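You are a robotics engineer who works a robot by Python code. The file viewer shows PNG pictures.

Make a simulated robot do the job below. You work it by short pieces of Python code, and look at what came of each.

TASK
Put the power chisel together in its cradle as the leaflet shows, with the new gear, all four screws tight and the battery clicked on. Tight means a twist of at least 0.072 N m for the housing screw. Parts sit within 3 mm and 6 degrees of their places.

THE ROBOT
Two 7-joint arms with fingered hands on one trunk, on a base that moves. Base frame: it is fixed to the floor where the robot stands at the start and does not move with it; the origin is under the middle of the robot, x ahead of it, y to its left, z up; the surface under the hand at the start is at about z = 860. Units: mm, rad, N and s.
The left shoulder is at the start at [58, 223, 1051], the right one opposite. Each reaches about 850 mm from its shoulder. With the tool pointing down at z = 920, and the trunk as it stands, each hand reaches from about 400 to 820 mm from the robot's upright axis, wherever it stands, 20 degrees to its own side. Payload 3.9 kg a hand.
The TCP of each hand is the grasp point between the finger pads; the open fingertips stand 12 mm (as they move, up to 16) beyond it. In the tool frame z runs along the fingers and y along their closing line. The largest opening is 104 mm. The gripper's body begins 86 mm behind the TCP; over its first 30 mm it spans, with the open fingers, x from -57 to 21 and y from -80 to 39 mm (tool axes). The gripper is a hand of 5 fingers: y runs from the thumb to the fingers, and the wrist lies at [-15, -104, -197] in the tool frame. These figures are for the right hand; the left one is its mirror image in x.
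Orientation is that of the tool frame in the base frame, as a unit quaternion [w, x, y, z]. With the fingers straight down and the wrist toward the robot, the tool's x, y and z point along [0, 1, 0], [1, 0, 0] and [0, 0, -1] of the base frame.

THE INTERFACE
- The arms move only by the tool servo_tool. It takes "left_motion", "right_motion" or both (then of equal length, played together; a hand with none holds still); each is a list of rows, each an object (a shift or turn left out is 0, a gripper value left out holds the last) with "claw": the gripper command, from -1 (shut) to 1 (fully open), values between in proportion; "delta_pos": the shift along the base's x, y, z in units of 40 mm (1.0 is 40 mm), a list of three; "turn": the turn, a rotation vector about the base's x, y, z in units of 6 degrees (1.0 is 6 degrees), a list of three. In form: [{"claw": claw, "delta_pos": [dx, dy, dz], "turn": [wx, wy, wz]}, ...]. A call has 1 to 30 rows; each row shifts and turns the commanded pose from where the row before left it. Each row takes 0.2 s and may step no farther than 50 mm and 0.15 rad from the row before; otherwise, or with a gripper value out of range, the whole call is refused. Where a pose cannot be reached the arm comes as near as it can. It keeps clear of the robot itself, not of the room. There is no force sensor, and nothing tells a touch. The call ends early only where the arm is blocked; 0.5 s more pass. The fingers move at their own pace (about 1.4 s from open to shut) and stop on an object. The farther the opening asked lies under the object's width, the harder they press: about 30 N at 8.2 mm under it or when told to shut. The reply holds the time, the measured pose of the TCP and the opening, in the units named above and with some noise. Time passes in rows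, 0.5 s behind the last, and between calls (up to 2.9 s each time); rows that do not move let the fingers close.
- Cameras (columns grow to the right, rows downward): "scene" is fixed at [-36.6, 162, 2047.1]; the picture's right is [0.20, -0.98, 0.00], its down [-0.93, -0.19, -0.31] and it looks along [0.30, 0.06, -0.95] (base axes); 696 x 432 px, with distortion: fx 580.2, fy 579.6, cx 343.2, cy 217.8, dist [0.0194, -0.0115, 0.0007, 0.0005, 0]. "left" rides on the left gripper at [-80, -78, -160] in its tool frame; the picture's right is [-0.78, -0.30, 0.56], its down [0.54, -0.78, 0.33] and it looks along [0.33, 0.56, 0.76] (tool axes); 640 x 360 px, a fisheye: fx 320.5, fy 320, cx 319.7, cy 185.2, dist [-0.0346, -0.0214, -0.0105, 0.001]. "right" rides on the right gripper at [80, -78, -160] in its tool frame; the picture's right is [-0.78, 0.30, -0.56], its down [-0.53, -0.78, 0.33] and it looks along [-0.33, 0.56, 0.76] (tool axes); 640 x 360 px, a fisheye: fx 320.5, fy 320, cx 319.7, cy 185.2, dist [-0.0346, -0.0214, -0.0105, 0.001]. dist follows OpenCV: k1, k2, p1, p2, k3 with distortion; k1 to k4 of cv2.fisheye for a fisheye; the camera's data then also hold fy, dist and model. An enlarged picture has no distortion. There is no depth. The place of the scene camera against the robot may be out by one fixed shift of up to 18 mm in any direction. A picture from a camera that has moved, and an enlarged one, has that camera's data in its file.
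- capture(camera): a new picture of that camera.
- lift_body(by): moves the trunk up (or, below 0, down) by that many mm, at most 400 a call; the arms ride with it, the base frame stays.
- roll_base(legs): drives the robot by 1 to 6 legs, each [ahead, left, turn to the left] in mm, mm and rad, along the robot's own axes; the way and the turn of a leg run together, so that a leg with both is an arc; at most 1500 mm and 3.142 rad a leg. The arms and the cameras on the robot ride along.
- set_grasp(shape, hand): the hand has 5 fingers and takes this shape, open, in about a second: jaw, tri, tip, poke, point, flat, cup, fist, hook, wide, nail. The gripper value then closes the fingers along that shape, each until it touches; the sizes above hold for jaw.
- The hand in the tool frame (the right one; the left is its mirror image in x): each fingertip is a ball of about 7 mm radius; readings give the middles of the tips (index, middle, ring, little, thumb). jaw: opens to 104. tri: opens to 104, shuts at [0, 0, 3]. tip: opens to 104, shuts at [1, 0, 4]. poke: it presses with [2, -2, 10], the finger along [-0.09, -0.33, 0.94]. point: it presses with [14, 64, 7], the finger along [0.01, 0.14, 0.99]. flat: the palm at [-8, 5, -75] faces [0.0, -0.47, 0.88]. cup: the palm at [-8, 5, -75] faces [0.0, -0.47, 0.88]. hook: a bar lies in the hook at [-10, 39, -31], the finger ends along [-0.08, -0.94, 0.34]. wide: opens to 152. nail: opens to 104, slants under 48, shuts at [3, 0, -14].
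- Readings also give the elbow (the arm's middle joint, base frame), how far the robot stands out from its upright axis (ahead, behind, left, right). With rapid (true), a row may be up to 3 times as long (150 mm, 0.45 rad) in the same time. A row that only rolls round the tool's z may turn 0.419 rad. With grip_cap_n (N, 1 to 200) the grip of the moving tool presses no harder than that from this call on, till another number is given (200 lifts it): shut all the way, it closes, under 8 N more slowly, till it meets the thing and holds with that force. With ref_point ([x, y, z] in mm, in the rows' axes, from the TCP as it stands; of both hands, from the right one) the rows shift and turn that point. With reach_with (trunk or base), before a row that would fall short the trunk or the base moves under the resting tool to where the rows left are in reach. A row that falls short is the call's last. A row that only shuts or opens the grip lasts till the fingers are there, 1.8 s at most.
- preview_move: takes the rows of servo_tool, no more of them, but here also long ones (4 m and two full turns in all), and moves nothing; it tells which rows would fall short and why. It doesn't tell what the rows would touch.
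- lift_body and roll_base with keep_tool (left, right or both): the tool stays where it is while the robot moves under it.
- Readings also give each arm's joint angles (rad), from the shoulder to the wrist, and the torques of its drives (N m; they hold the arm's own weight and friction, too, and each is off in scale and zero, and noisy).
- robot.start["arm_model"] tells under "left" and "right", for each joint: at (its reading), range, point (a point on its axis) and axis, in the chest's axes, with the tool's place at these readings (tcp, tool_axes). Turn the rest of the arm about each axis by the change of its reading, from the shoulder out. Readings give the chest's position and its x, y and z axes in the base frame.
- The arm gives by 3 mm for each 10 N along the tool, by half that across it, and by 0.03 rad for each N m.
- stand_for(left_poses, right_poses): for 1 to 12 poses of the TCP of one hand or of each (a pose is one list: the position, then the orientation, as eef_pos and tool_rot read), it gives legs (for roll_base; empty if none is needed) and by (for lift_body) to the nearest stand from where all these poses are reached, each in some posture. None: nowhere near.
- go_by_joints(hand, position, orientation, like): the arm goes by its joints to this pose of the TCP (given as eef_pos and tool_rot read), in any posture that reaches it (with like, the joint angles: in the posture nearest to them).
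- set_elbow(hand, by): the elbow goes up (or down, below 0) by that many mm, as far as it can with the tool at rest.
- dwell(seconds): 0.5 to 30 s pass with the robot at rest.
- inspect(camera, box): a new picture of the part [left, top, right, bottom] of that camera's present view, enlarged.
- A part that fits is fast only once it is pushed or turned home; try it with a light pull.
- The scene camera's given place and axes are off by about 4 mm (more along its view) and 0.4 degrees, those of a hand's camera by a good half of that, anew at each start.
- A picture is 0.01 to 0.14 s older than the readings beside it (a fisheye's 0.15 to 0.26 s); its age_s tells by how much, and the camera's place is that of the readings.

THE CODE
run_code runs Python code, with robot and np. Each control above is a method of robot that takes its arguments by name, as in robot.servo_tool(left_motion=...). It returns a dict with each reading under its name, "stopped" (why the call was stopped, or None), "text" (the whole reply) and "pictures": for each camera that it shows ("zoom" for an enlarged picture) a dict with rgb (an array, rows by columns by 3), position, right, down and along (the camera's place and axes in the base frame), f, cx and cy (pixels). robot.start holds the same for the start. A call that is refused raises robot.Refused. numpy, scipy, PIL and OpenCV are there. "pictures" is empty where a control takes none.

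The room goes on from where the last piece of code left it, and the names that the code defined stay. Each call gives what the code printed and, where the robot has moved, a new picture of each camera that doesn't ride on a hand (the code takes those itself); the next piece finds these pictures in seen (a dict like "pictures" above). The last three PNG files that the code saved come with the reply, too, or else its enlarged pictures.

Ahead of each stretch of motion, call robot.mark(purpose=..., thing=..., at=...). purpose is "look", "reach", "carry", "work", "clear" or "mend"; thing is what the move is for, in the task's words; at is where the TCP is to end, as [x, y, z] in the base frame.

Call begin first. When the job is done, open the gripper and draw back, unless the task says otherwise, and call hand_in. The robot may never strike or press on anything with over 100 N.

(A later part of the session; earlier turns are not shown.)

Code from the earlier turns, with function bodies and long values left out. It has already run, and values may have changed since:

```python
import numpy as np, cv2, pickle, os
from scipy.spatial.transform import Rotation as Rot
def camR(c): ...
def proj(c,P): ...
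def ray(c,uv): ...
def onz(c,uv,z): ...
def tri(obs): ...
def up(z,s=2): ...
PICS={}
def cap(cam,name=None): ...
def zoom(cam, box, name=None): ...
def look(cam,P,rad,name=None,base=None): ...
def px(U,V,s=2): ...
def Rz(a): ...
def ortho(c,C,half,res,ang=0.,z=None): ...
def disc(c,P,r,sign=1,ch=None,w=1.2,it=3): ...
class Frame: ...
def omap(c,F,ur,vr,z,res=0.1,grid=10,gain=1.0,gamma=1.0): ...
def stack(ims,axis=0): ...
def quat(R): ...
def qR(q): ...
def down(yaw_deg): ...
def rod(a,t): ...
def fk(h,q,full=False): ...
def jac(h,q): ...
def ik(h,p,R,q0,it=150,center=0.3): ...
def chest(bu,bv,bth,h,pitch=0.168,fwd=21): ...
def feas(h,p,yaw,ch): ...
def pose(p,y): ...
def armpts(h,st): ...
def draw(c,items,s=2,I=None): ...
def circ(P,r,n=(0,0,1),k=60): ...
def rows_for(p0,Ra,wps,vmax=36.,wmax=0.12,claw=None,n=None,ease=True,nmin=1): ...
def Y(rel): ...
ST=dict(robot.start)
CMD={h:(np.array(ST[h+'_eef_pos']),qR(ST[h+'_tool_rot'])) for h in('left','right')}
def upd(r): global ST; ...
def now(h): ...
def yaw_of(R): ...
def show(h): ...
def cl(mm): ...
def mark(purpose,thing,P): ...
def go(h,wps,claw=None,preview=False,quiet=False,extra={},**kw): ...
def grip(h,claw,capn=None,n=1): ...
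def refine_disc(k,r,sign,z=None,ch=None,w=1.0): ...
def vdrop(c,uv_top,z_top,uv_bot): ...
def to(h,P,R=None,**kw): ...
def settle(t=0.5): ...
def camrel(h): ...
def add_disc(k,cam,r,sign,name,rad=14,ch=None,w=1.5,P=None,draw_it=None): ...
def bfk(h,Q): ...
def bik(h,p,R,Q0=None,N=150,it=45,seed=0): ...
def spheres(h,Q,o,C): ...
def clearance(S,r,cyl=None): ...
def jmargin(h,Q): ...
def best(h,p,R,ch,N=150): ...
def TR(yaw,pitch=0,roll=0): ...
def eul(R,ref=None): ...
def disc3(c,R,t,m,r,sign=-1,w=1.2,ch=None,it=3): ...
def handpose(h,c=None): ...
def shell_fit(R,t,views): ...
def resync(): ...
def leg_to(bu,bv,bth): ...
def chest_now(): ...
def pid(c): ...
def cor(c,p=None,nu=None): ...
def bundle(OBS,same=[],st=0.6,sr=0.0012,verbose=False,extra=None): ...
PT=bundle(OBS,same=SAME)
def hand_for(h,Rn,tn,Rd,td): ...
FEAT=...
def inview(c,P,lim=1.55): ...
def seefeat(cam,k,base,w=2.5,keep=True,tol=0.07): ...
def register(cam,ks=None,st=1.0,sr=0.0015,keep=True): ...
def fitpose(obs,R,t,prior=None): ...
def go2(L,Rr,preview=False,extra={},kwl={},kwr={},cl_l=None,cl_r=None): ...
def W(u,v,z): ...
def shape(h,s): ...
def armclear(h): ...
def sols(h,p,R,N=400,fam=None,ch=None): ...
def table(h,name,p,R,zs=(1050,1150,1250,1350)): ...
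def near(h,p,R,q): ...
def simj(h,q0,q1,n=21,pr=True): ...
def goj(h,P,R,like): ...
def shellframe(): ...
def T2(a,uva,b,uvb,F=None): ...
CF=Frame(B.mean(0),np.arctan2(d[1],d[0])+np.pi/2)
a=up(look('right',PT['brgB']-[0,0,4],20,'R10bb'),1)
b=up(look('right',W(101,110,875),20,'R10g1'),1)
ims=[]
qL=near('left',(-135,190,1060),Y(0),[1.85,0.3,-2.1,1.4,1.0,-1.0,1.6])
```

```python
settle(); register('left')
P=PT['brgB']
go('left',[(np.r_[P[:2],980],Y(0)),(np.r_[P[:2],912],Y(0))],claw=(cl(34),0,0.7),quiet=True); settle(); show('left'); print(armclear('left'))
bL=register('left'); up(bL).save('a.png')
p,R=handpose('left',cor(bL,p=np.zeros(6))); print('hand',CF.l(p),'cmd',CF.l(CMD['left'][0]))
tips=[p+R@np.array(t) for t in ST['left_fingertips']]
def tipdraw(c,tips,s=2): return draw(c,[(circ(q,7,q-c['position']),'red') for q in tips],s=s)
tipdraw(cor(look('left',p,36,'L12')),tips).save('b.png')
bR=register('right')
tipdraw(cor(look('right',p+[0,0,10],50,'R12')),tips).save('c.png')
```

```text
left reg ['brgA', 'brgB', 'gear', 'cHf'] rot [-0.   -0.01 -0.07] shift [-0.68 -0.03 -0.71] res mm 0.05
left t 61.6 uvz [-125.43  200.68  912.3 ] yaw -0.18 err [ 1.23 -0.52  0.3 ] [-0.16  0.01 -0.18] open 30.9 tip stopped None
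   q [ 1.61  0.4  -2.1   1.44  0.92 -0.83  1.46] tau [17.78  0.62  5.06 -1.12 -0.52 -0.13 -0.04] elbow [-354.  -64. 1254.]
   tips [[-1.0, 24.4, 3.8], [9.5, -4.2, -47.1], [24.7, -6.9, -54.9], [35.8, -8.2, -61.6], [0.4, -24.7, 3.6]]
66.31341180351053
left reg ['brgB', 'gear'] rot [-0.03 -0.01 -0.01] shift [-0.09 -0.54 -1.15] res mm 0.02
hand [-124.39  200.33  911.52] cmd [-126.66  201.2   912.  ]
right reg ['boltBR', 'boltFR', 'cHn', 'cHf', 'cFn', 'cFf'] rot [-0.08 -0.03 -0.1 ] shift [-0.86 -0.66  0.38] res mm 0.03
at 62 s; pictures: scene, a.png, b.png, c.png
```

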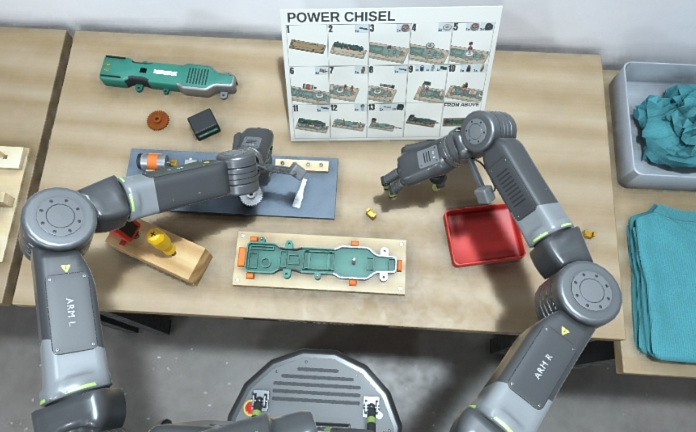

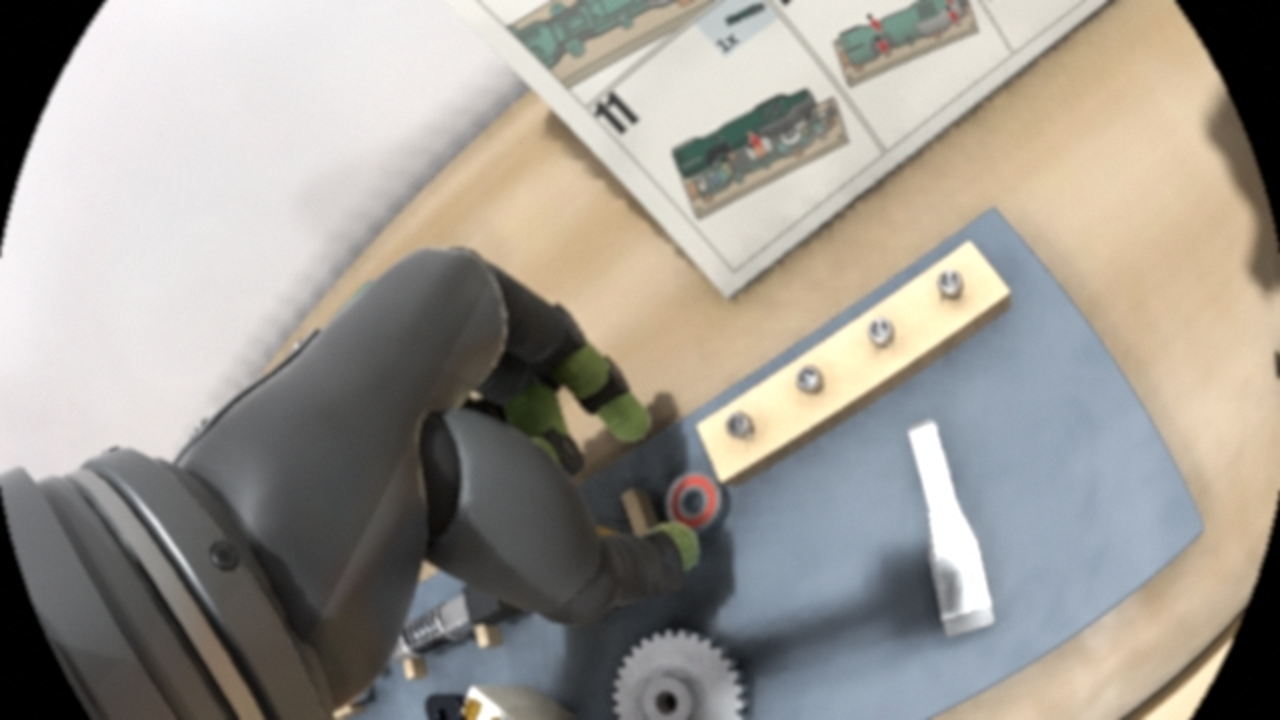

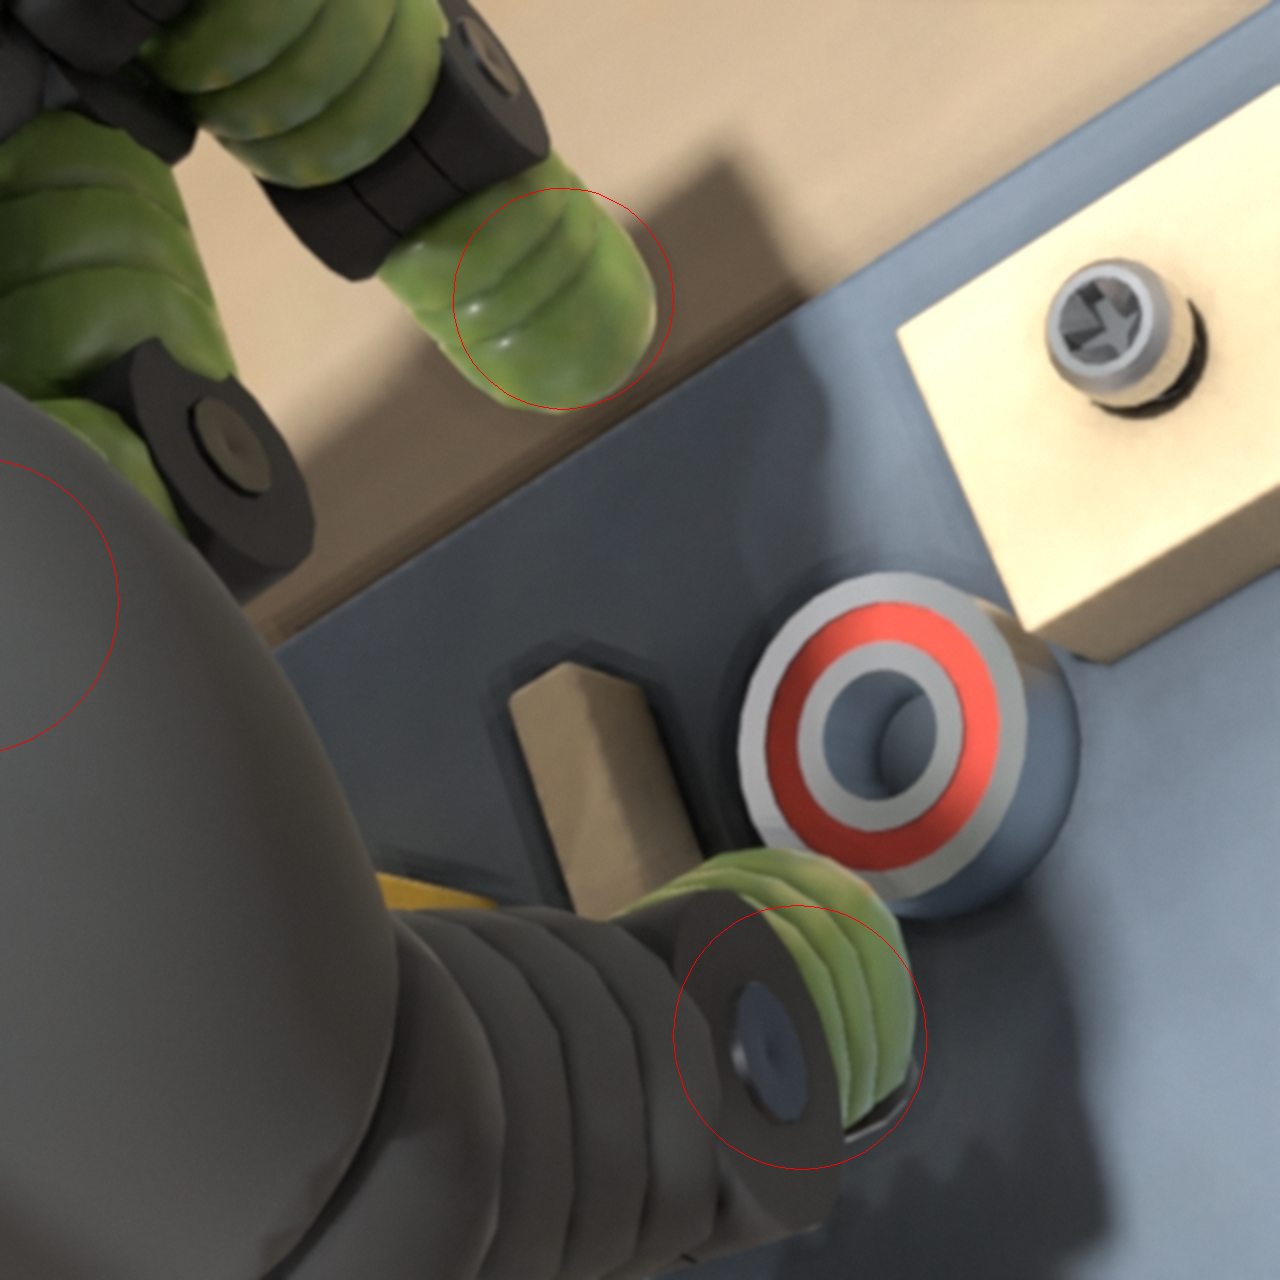

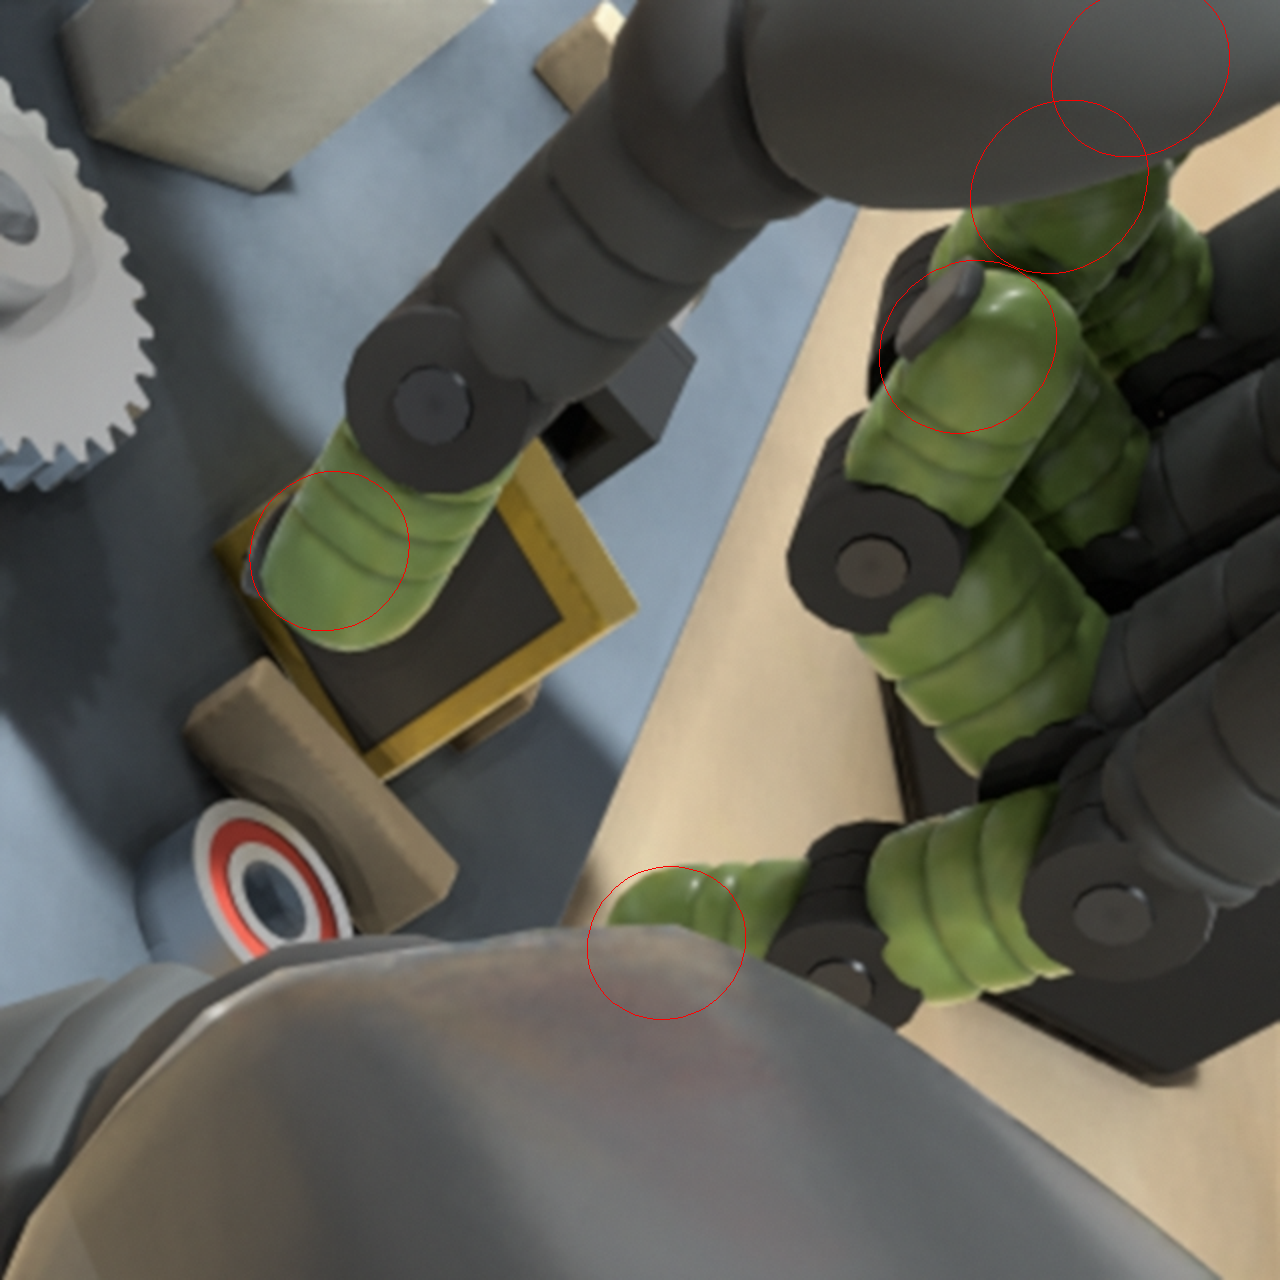

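```python
for nm,a,b in [('index',(556,312),(678,932)),('thumb',(785,987),(342,567))]:
    P,e=tri([(cor(PICS['L12']),px(*a)),(cor(PICS['R12']),px(*b))]); print(nm,CF.l(P),e,R.T@(P-p))
print(CF.l(PT['brgB']))
c=cor(PICS['L12']); print(T2('L12',(1110,662),'Sb',(571,285),CF))
print(vdrop(c,px(1030,632),881.5,px(1110,662))[1])
P=PT['brgB']; it=[(circ(P,11),'red'),(circ(P-[0,0,8],11),'yellow'),(circ(P-[0,0,8],4.4),'yellow'),(circ(P,4.4),'red')]
draw(cor(look('left',P,14)),it).save('a.png')
```

```text
index [-123.69  224.06  908.84] [0.52 0.52] [-0.63 23.74  2.65]
thumb [-124.6   177.89  908.14] [0.47 0.47] [  0.14 -22.43   3.41]
[-126.66  201.2   877.6 ]
[-115.1   204.35  862.1 ] [0.47 0.47]
[-115.1   204.35  862.1 ]
869.906621456649
at 62 s; pictures: a.png
```

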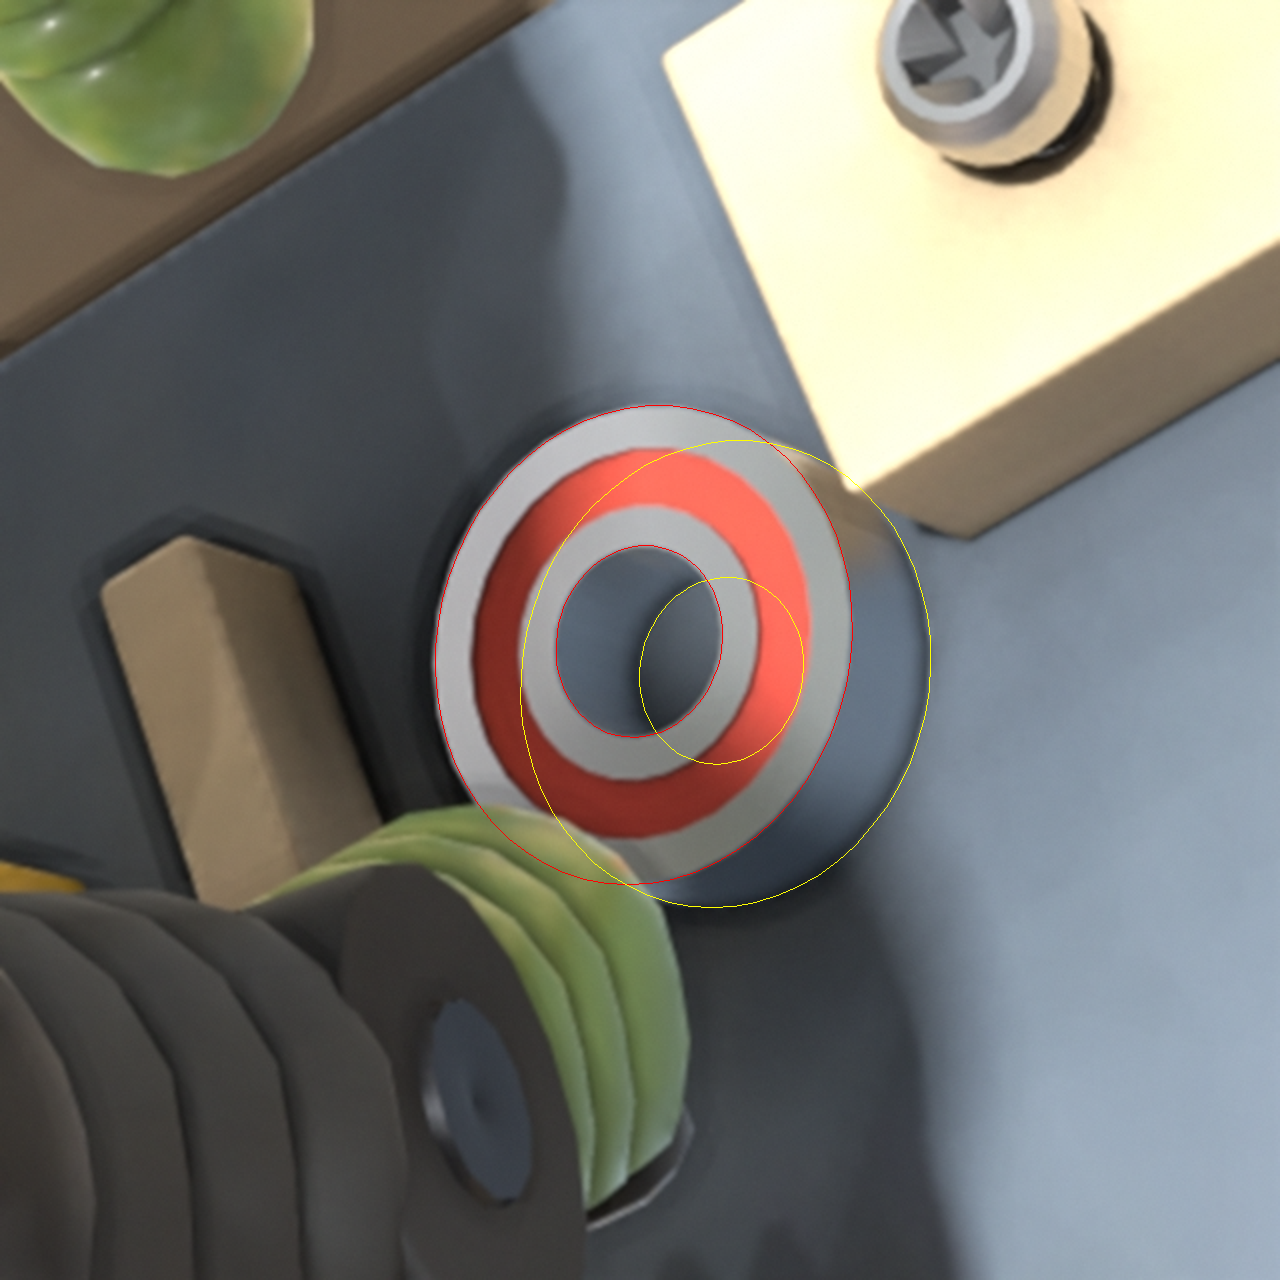

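```python
lib19=r'''
TRUE={}
def locate(h,ks=None,keep=True):
    """true hand pose from its registered camera; remembers its offset from the commanded pose"""
    b=register(h,ks,keep=keep); p,R=handpose(h,cor(b,p=np.zeros(6))); pc,Rc=CMD[h]
    TRUE[h]=(p-pc,R@Rc.T); print('  ',h,'true',CF.l(p),'yaw %.2f'%yaw_of(R),'true-cmd',CF.R.T@(p-pc),np.degrees(CF.R.T@Rot.from_matrix(R@Rc.T).as_rotvec()))
    return p,R
def aim(h,P,R):
    d,dR=TRUE.get(h,(np.zeros(3),np.eye(3))); return np.asarray(P,float)-d,dR.T@R
def est(h):
    d,dR=TRUE.get(h,(np.zeros(3),np.eye(3))); pc,Rc=CMD[h]; return pc+d,dR@Rc
def tipdraw(c,h,s=2,items=[]):
    p,R=est(h); tips=[p+R@np.array(t) for t in ST[h+'_fingertips']]
    return draw(c,[(circ(q,7,q-c['position']),'red') for q in (tips[0],tips[4])]+items,s=s)
'''
open('lib.py','a').write(lib19); exec(lib19)
locate('left',keep=False)
G=np.r_[PT['brgB'][:2],880.3]+CF.R@[-0.3,0,0]
mark('reach','bearing',G)
a,Ra=aim('left',G,Y(0))
go('left',[(a+[0,0,14],Ra),(a,Ra)],vmax=9,quiet=True); settle(); show('left')
p,R=locate('left')
tipdraw(cor(look('left',p,30,'L13')),'left').save('a.png')
```

```text
left reg ['brgB', 'gear'] rot [-0.03 -0.01 -0.01] shift [-0.07 -0.54 -1.12] res mm 0.02
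   left true [-124.38  200.32  911.55] yaw -0.19 true-cmd [ 2.28 -0.88 -0.45] [-0.07 -0.1  -0.19]
left t 63.3 uvz [-129.36  202.15  882.8 ] yaw 0.30 err [-0.12  0.08  2.05] [ 0.02 -0.02  0.12] open 31.9 tip stopped None
   q [ 1.54  0.38 -2.1   1.39  0.86 -0.81  1.49] tau [15.39  0.22  3.79 -0.26 -0.24 -0.08 -0.03] elbow [-351.  -63. 1232.]
   tips [[-0.3, 24.5, 3.6], [9.5, -4.2, -47.1], [24.7, -6.9, -54.9], [35.8, -8.2, -61.6], [0.4, -24.7, 3.6]]
left reg ['brgB', 'gear'] rot [ 0.   -0.03  0.06] shift [ 0.53 -1.12 -1.23] res mm 0.04
   left true [-126.96  200.91  881.75] yaw 0.31 true-cmd [ 2.28 -1.16  1.  ] [ 0.06 -0.03  0.12]
at 63 s; pictures: scene, a.png
```

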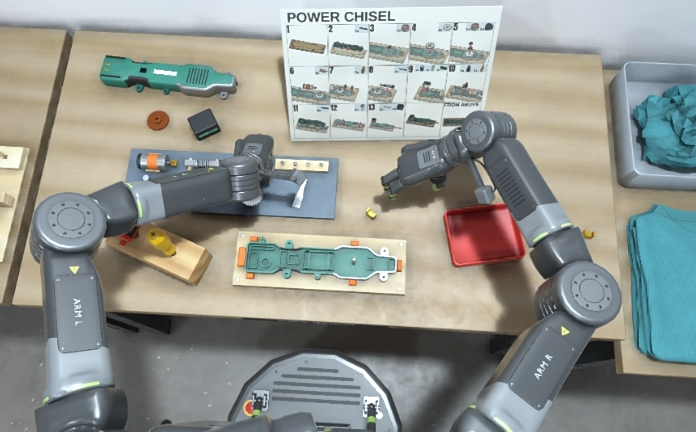

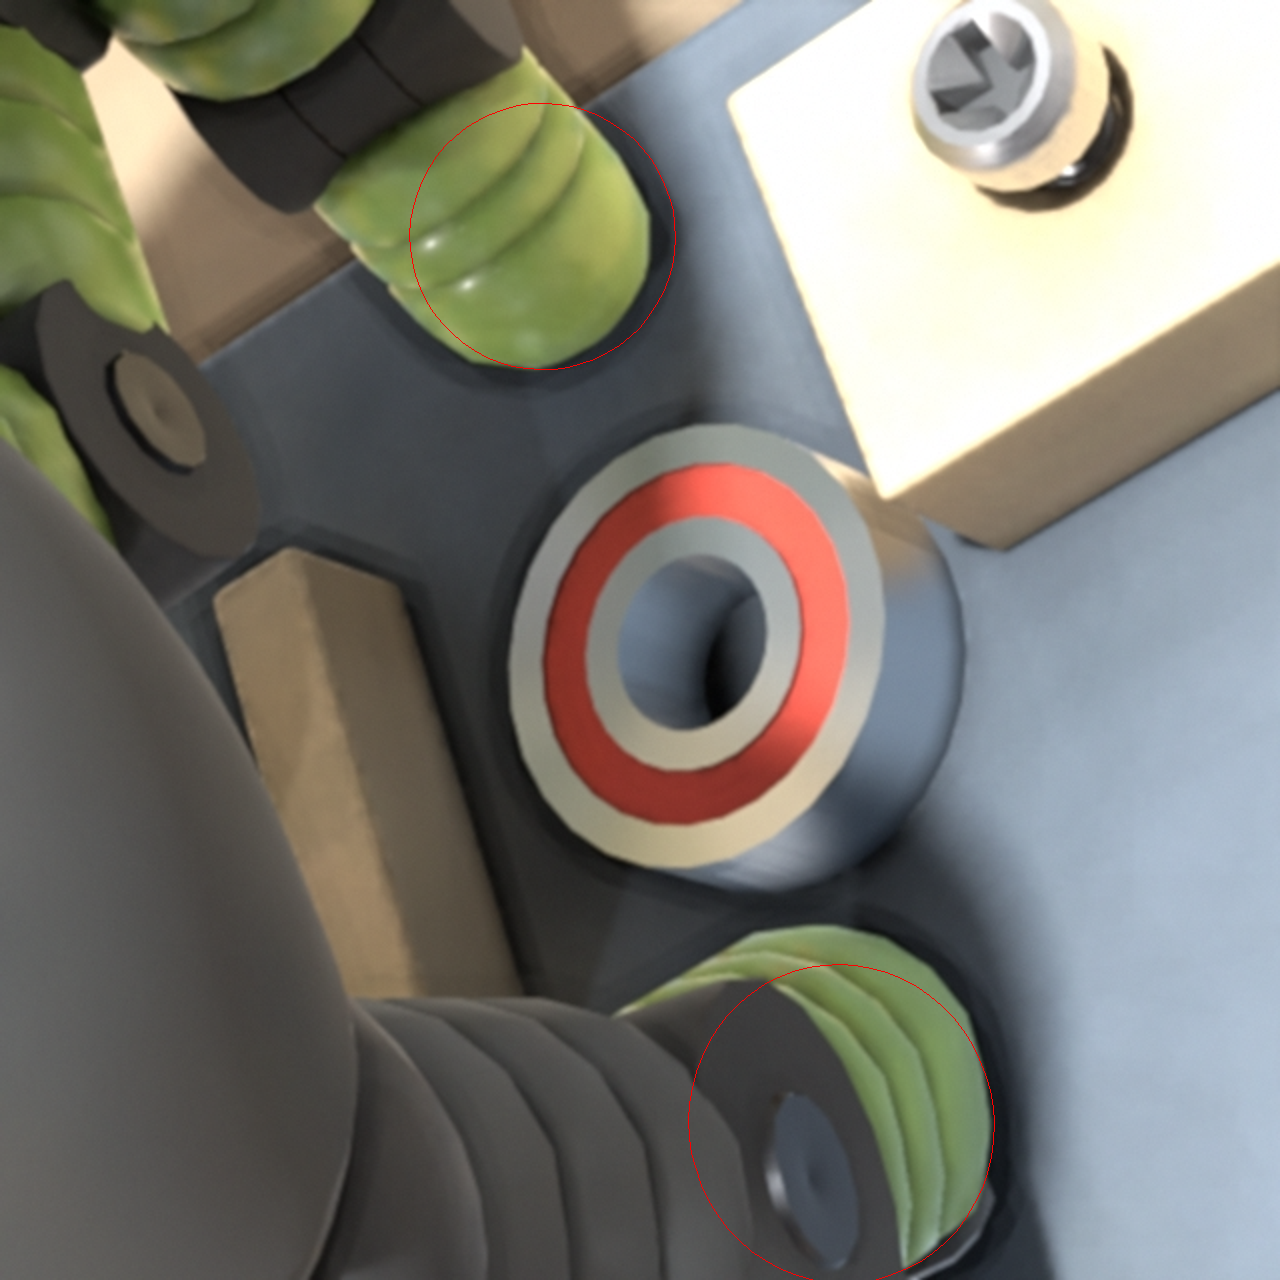

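```python
grip('left',-1,6); settle(); show('left')
z1=look('left',p,30,'L14')
mark('carry','bearing',PT['pin'])
FEAT.pop('brgB')
pc,Rc=CMD['left']; go('left',[(pc+[0,0,9],Rc)],vmax=5,quiet=True); settle(); show('left')
z2=zoom('left',[0,0,10,10]) if False else look('left',p+[0,0,8],30,'L15')
stack([up(z1,1),up(z2,1)],1).save('a.png')
register('right',keep=False); up(look('right',p+[0,0,8],30,'R15')).save('b.png')
```

```text
left t 64.0 uvz [-128.4   202.52  883.6 ] yaw 0.30 err [0.84 0.45 2.85] [ 0.26 -0.12  0.11] open 14.1 tip stopped None
   q [ 1.54  0.38 -2.1   1.39  0.86 -0.81  1.49] tau [14.41 -0.23  3.56  0.21  0.13 -0.19 -0.09] elbow [-351.  -63. 1232.]
   tips [[-0.6, 17.1, 4.7], [9.5, -4.2, -47.1], [24.7, -6.9, -54.9], [35.8, -8.2, -61.6], [0.3, -17.0, 3.3]]
left t 64.5 uvz [-128.25  202.2   883.2 ] yaw 0.30 err [1.   0.12 2.45] [ 0.09 -0.11  0.12] open 10.7 tip stopped None
   q [ 1.54  0.38 -2.1   1.39  0.86 -0.81  1.49] tau [15.06  0.05  3.4  -0.2   0.02 -0.17 -0.09] elbow [-351.  -63. 1232.]
   tips [[-0.2, 14.3, 4.8], [9.4, -2.6, -49.6], [24.8, -7.4, -57.9], [35.6, -8.0, -63.5], [-0.2, -16.7, 3.0]]
left t 66.2 uvz [-128.76  202.17  888.6 ] yaw 0.30 err [ 0.49  0.09 -1.15] [-0.06  0.06  0.12] open 10.9 tip stopped None
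   q [ 1.55  0.39 -2.09  1.41  0.88 -0.82  1.48] tau [17.47  0.68  4.96 -1.04 -0.57 -0.1  -0.01] elbow [-357.  -63. 1240.]
   tips [[-2.2, 8.2, 3.2], [9.6, -2.2, -58.0], [24.9, -4.2, -64.4], [36.7, -4.8, -70.5], [1.3, -12.9, 1.6]]
right reg ['gear', 'boltBR', 'boltFR', 'cHn', 'cHf', 'cFn', 'cFf'] rot [-0.19 -0.05 -0.1 ] shift [-0.9  -0.14  0.34] res mm 0.12
at 66 s; pictures: scene, a.png, b.png
```

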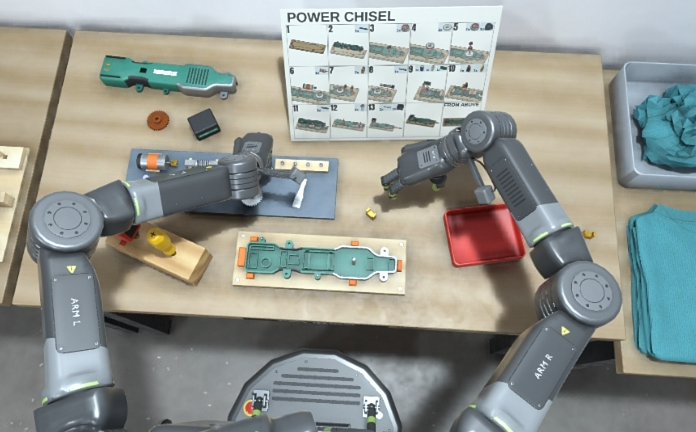

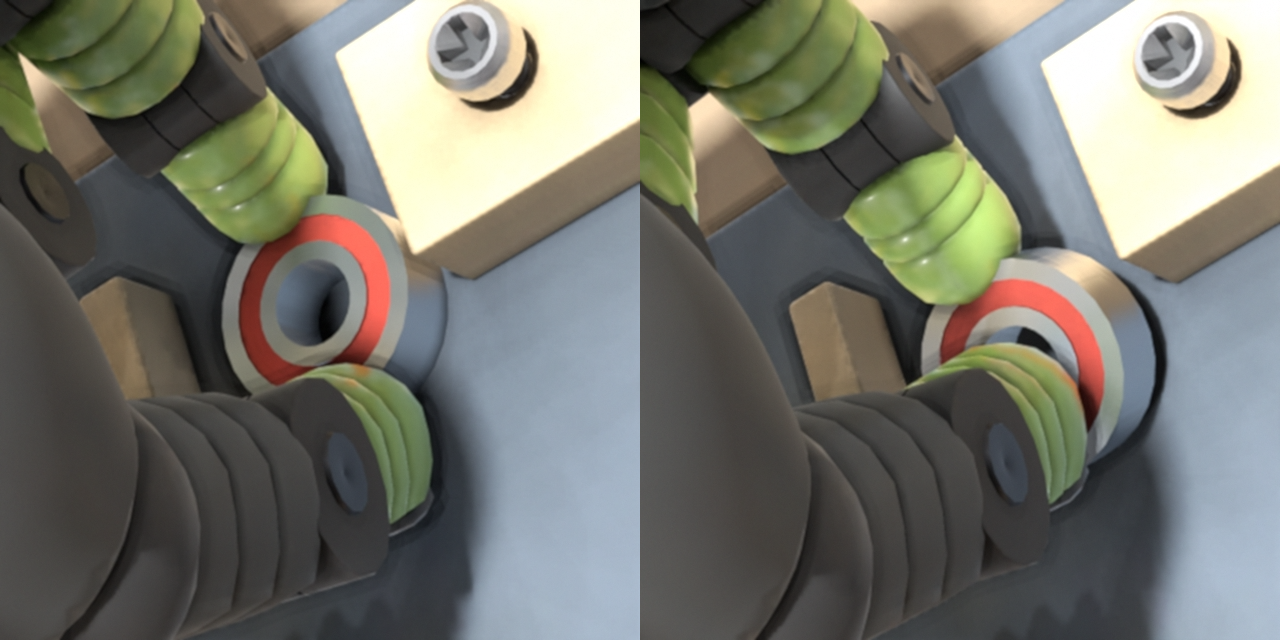

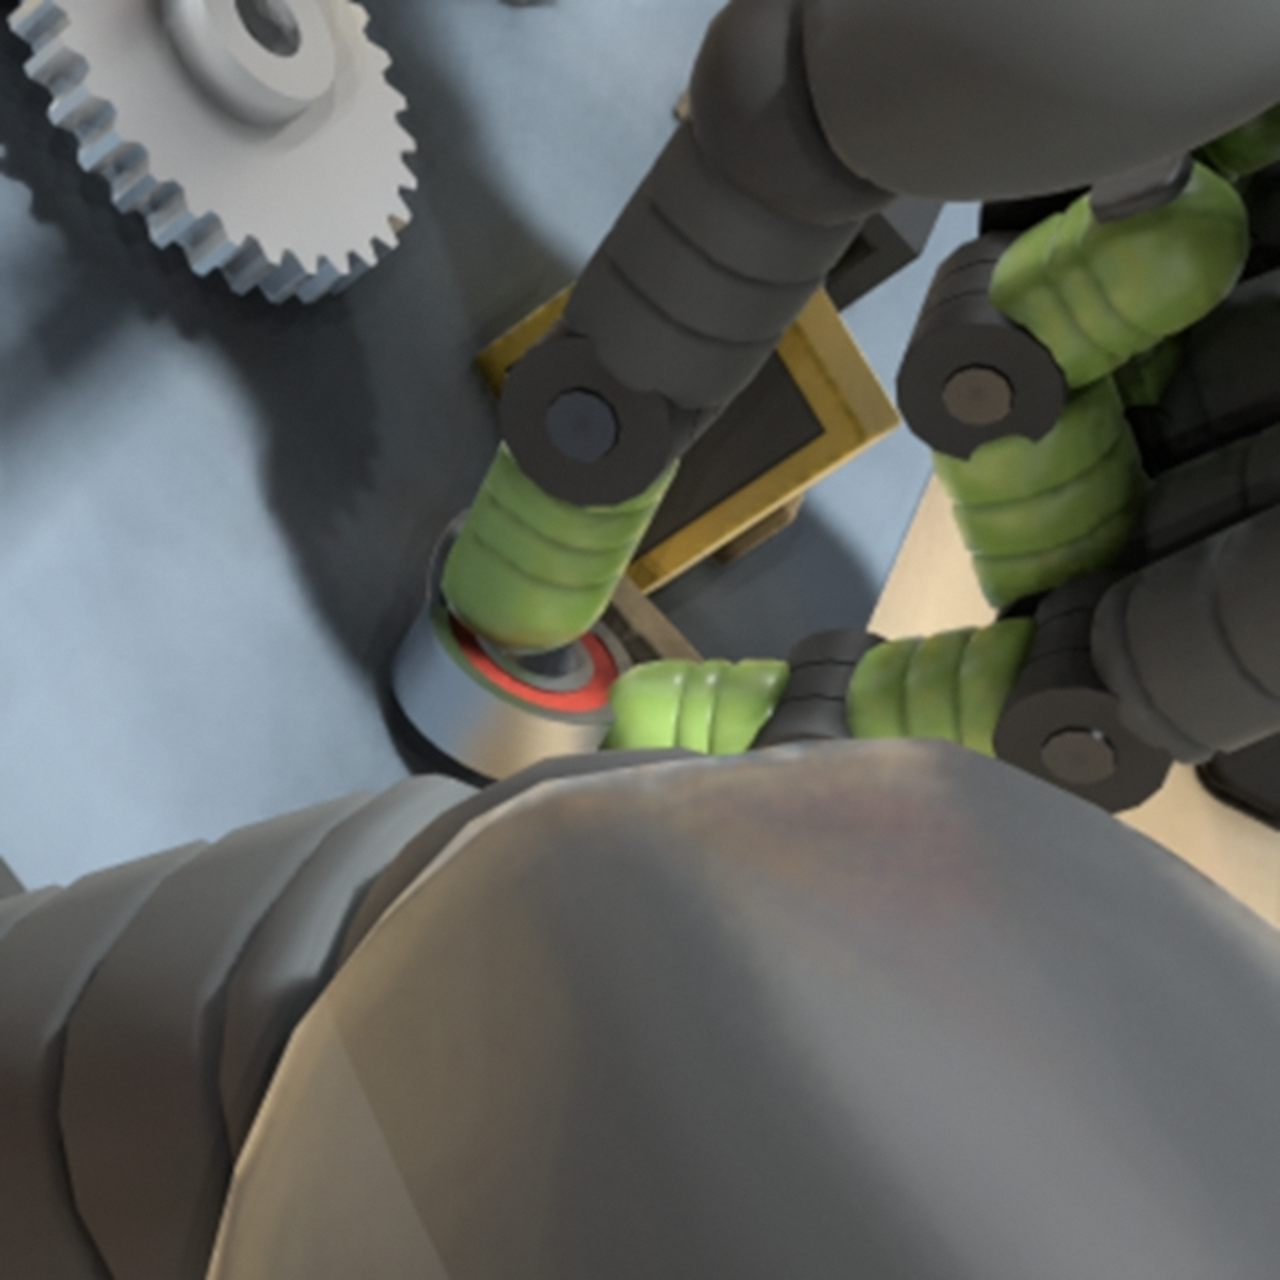

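```python
mark('mend','bearing',PT['brgB']+[0,0,45])
pc,Rc=CMD['left']; go('left',[(pc+[0,0,42],Rc)],vmax=14,claw=(cl(40),0.0,0.6),quiet=True)
shape('left','nail'); show('left')
grip('left',cl(34),200); settle(); show('left')
p,R=locate('left')
Q=None
z=look('left',PT['brgB'],30,'L16b'); c=cor(z)
up(z).save('b.png')
register('right',keep=False); tipdraw(cor(look('right',p+[0,0,10],45,'R16')),'left').save('c.png')
tipdraw(cor(look('left',p-[0,0,5],36,'L16')),'left').save('a.png')
```

```text
left t 68.6 uvz [-130.13  202.46  932.1 ] yaw 0.30 err [-0.88  0.39  0.35] [-0.06  0.06  0.12] open 95.0 nail stopped None
   q [ 1.65  0.41 -2.09  1.47  0.96 -0.86  1.44] tau [17.36  0.3   5.2  -1.41 -0.57 -0.05 -0.06] elbow [-363.  -64. 1269.]
   tips [[0.4, 55.1, 3.1], [8.1, -2.8, -47.1], [24.1, -7.1, -55.3], [35.8, -7.7, -62.6], [-0.1, -58.9, 1.9]]
left t 70.7 uvz [-130.13  202.46  932.1 ] yaw 0.30 err [-0.88  0.39  0.35] [-0.06  0.06  0.12] open 33.4 nail stopped None
   q [ 1.65  0.41 -2.09  1.47  0.96 -0.86  1.44] tau [17.31  0.33  4.98 -1.35 -0.59 -0.06 -0.04] elbow [-363.  -64. 1269.]
   tips [[-1.9, 23.4, -14.1], [8.1, -2.8, -47.1], [24.1, -7.1, -55.3], [35.8, -7.7, -62.6], [-1.5, -25.0, -14.7]]
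left t 71.2 uvz [-130.13  202.46  932.1 ] yaw 0.30 err [-0.88  0.39  0.35] [-0.06  0.06  0.12] open 33.6 nail stopped None
   q [ 1.65  0.41 -2.09  1.47  0.96 -0.86  1.44] tau [17.24  0.1   5.09 -1.15 -0.55 -0.06 -0.03] elbow [-363.  -64. 1269.]
   tips [[-1.9, 23.4, -14.1], [8.1, -2.8, -47.1], [24.1, -7.1, -55.3], [35.8, -7.7, -62.6], [-1.5, -25.0, -14.7]]
left reg ['gear'] rot [-0.03  0.    0.02] shift [-0.13 -1.12 -0.02] res mm 0.01
   left true [-127.37  200.92  931.91] yaw 0.30 true-cmd [ 1.87 -1.15  0.16] [-0.14 -0.01  0.11]
right reg ['boltBR', 'boltFR', 'cHn', 'cHf', 'cFn', 'cFf'] rot [-0.09 -0.02 -0.1 ] shift [-0.74 -0.58  0.39] res mm 0.04
at 71 s; pictures: scene, b.png, c.png, a.png
```

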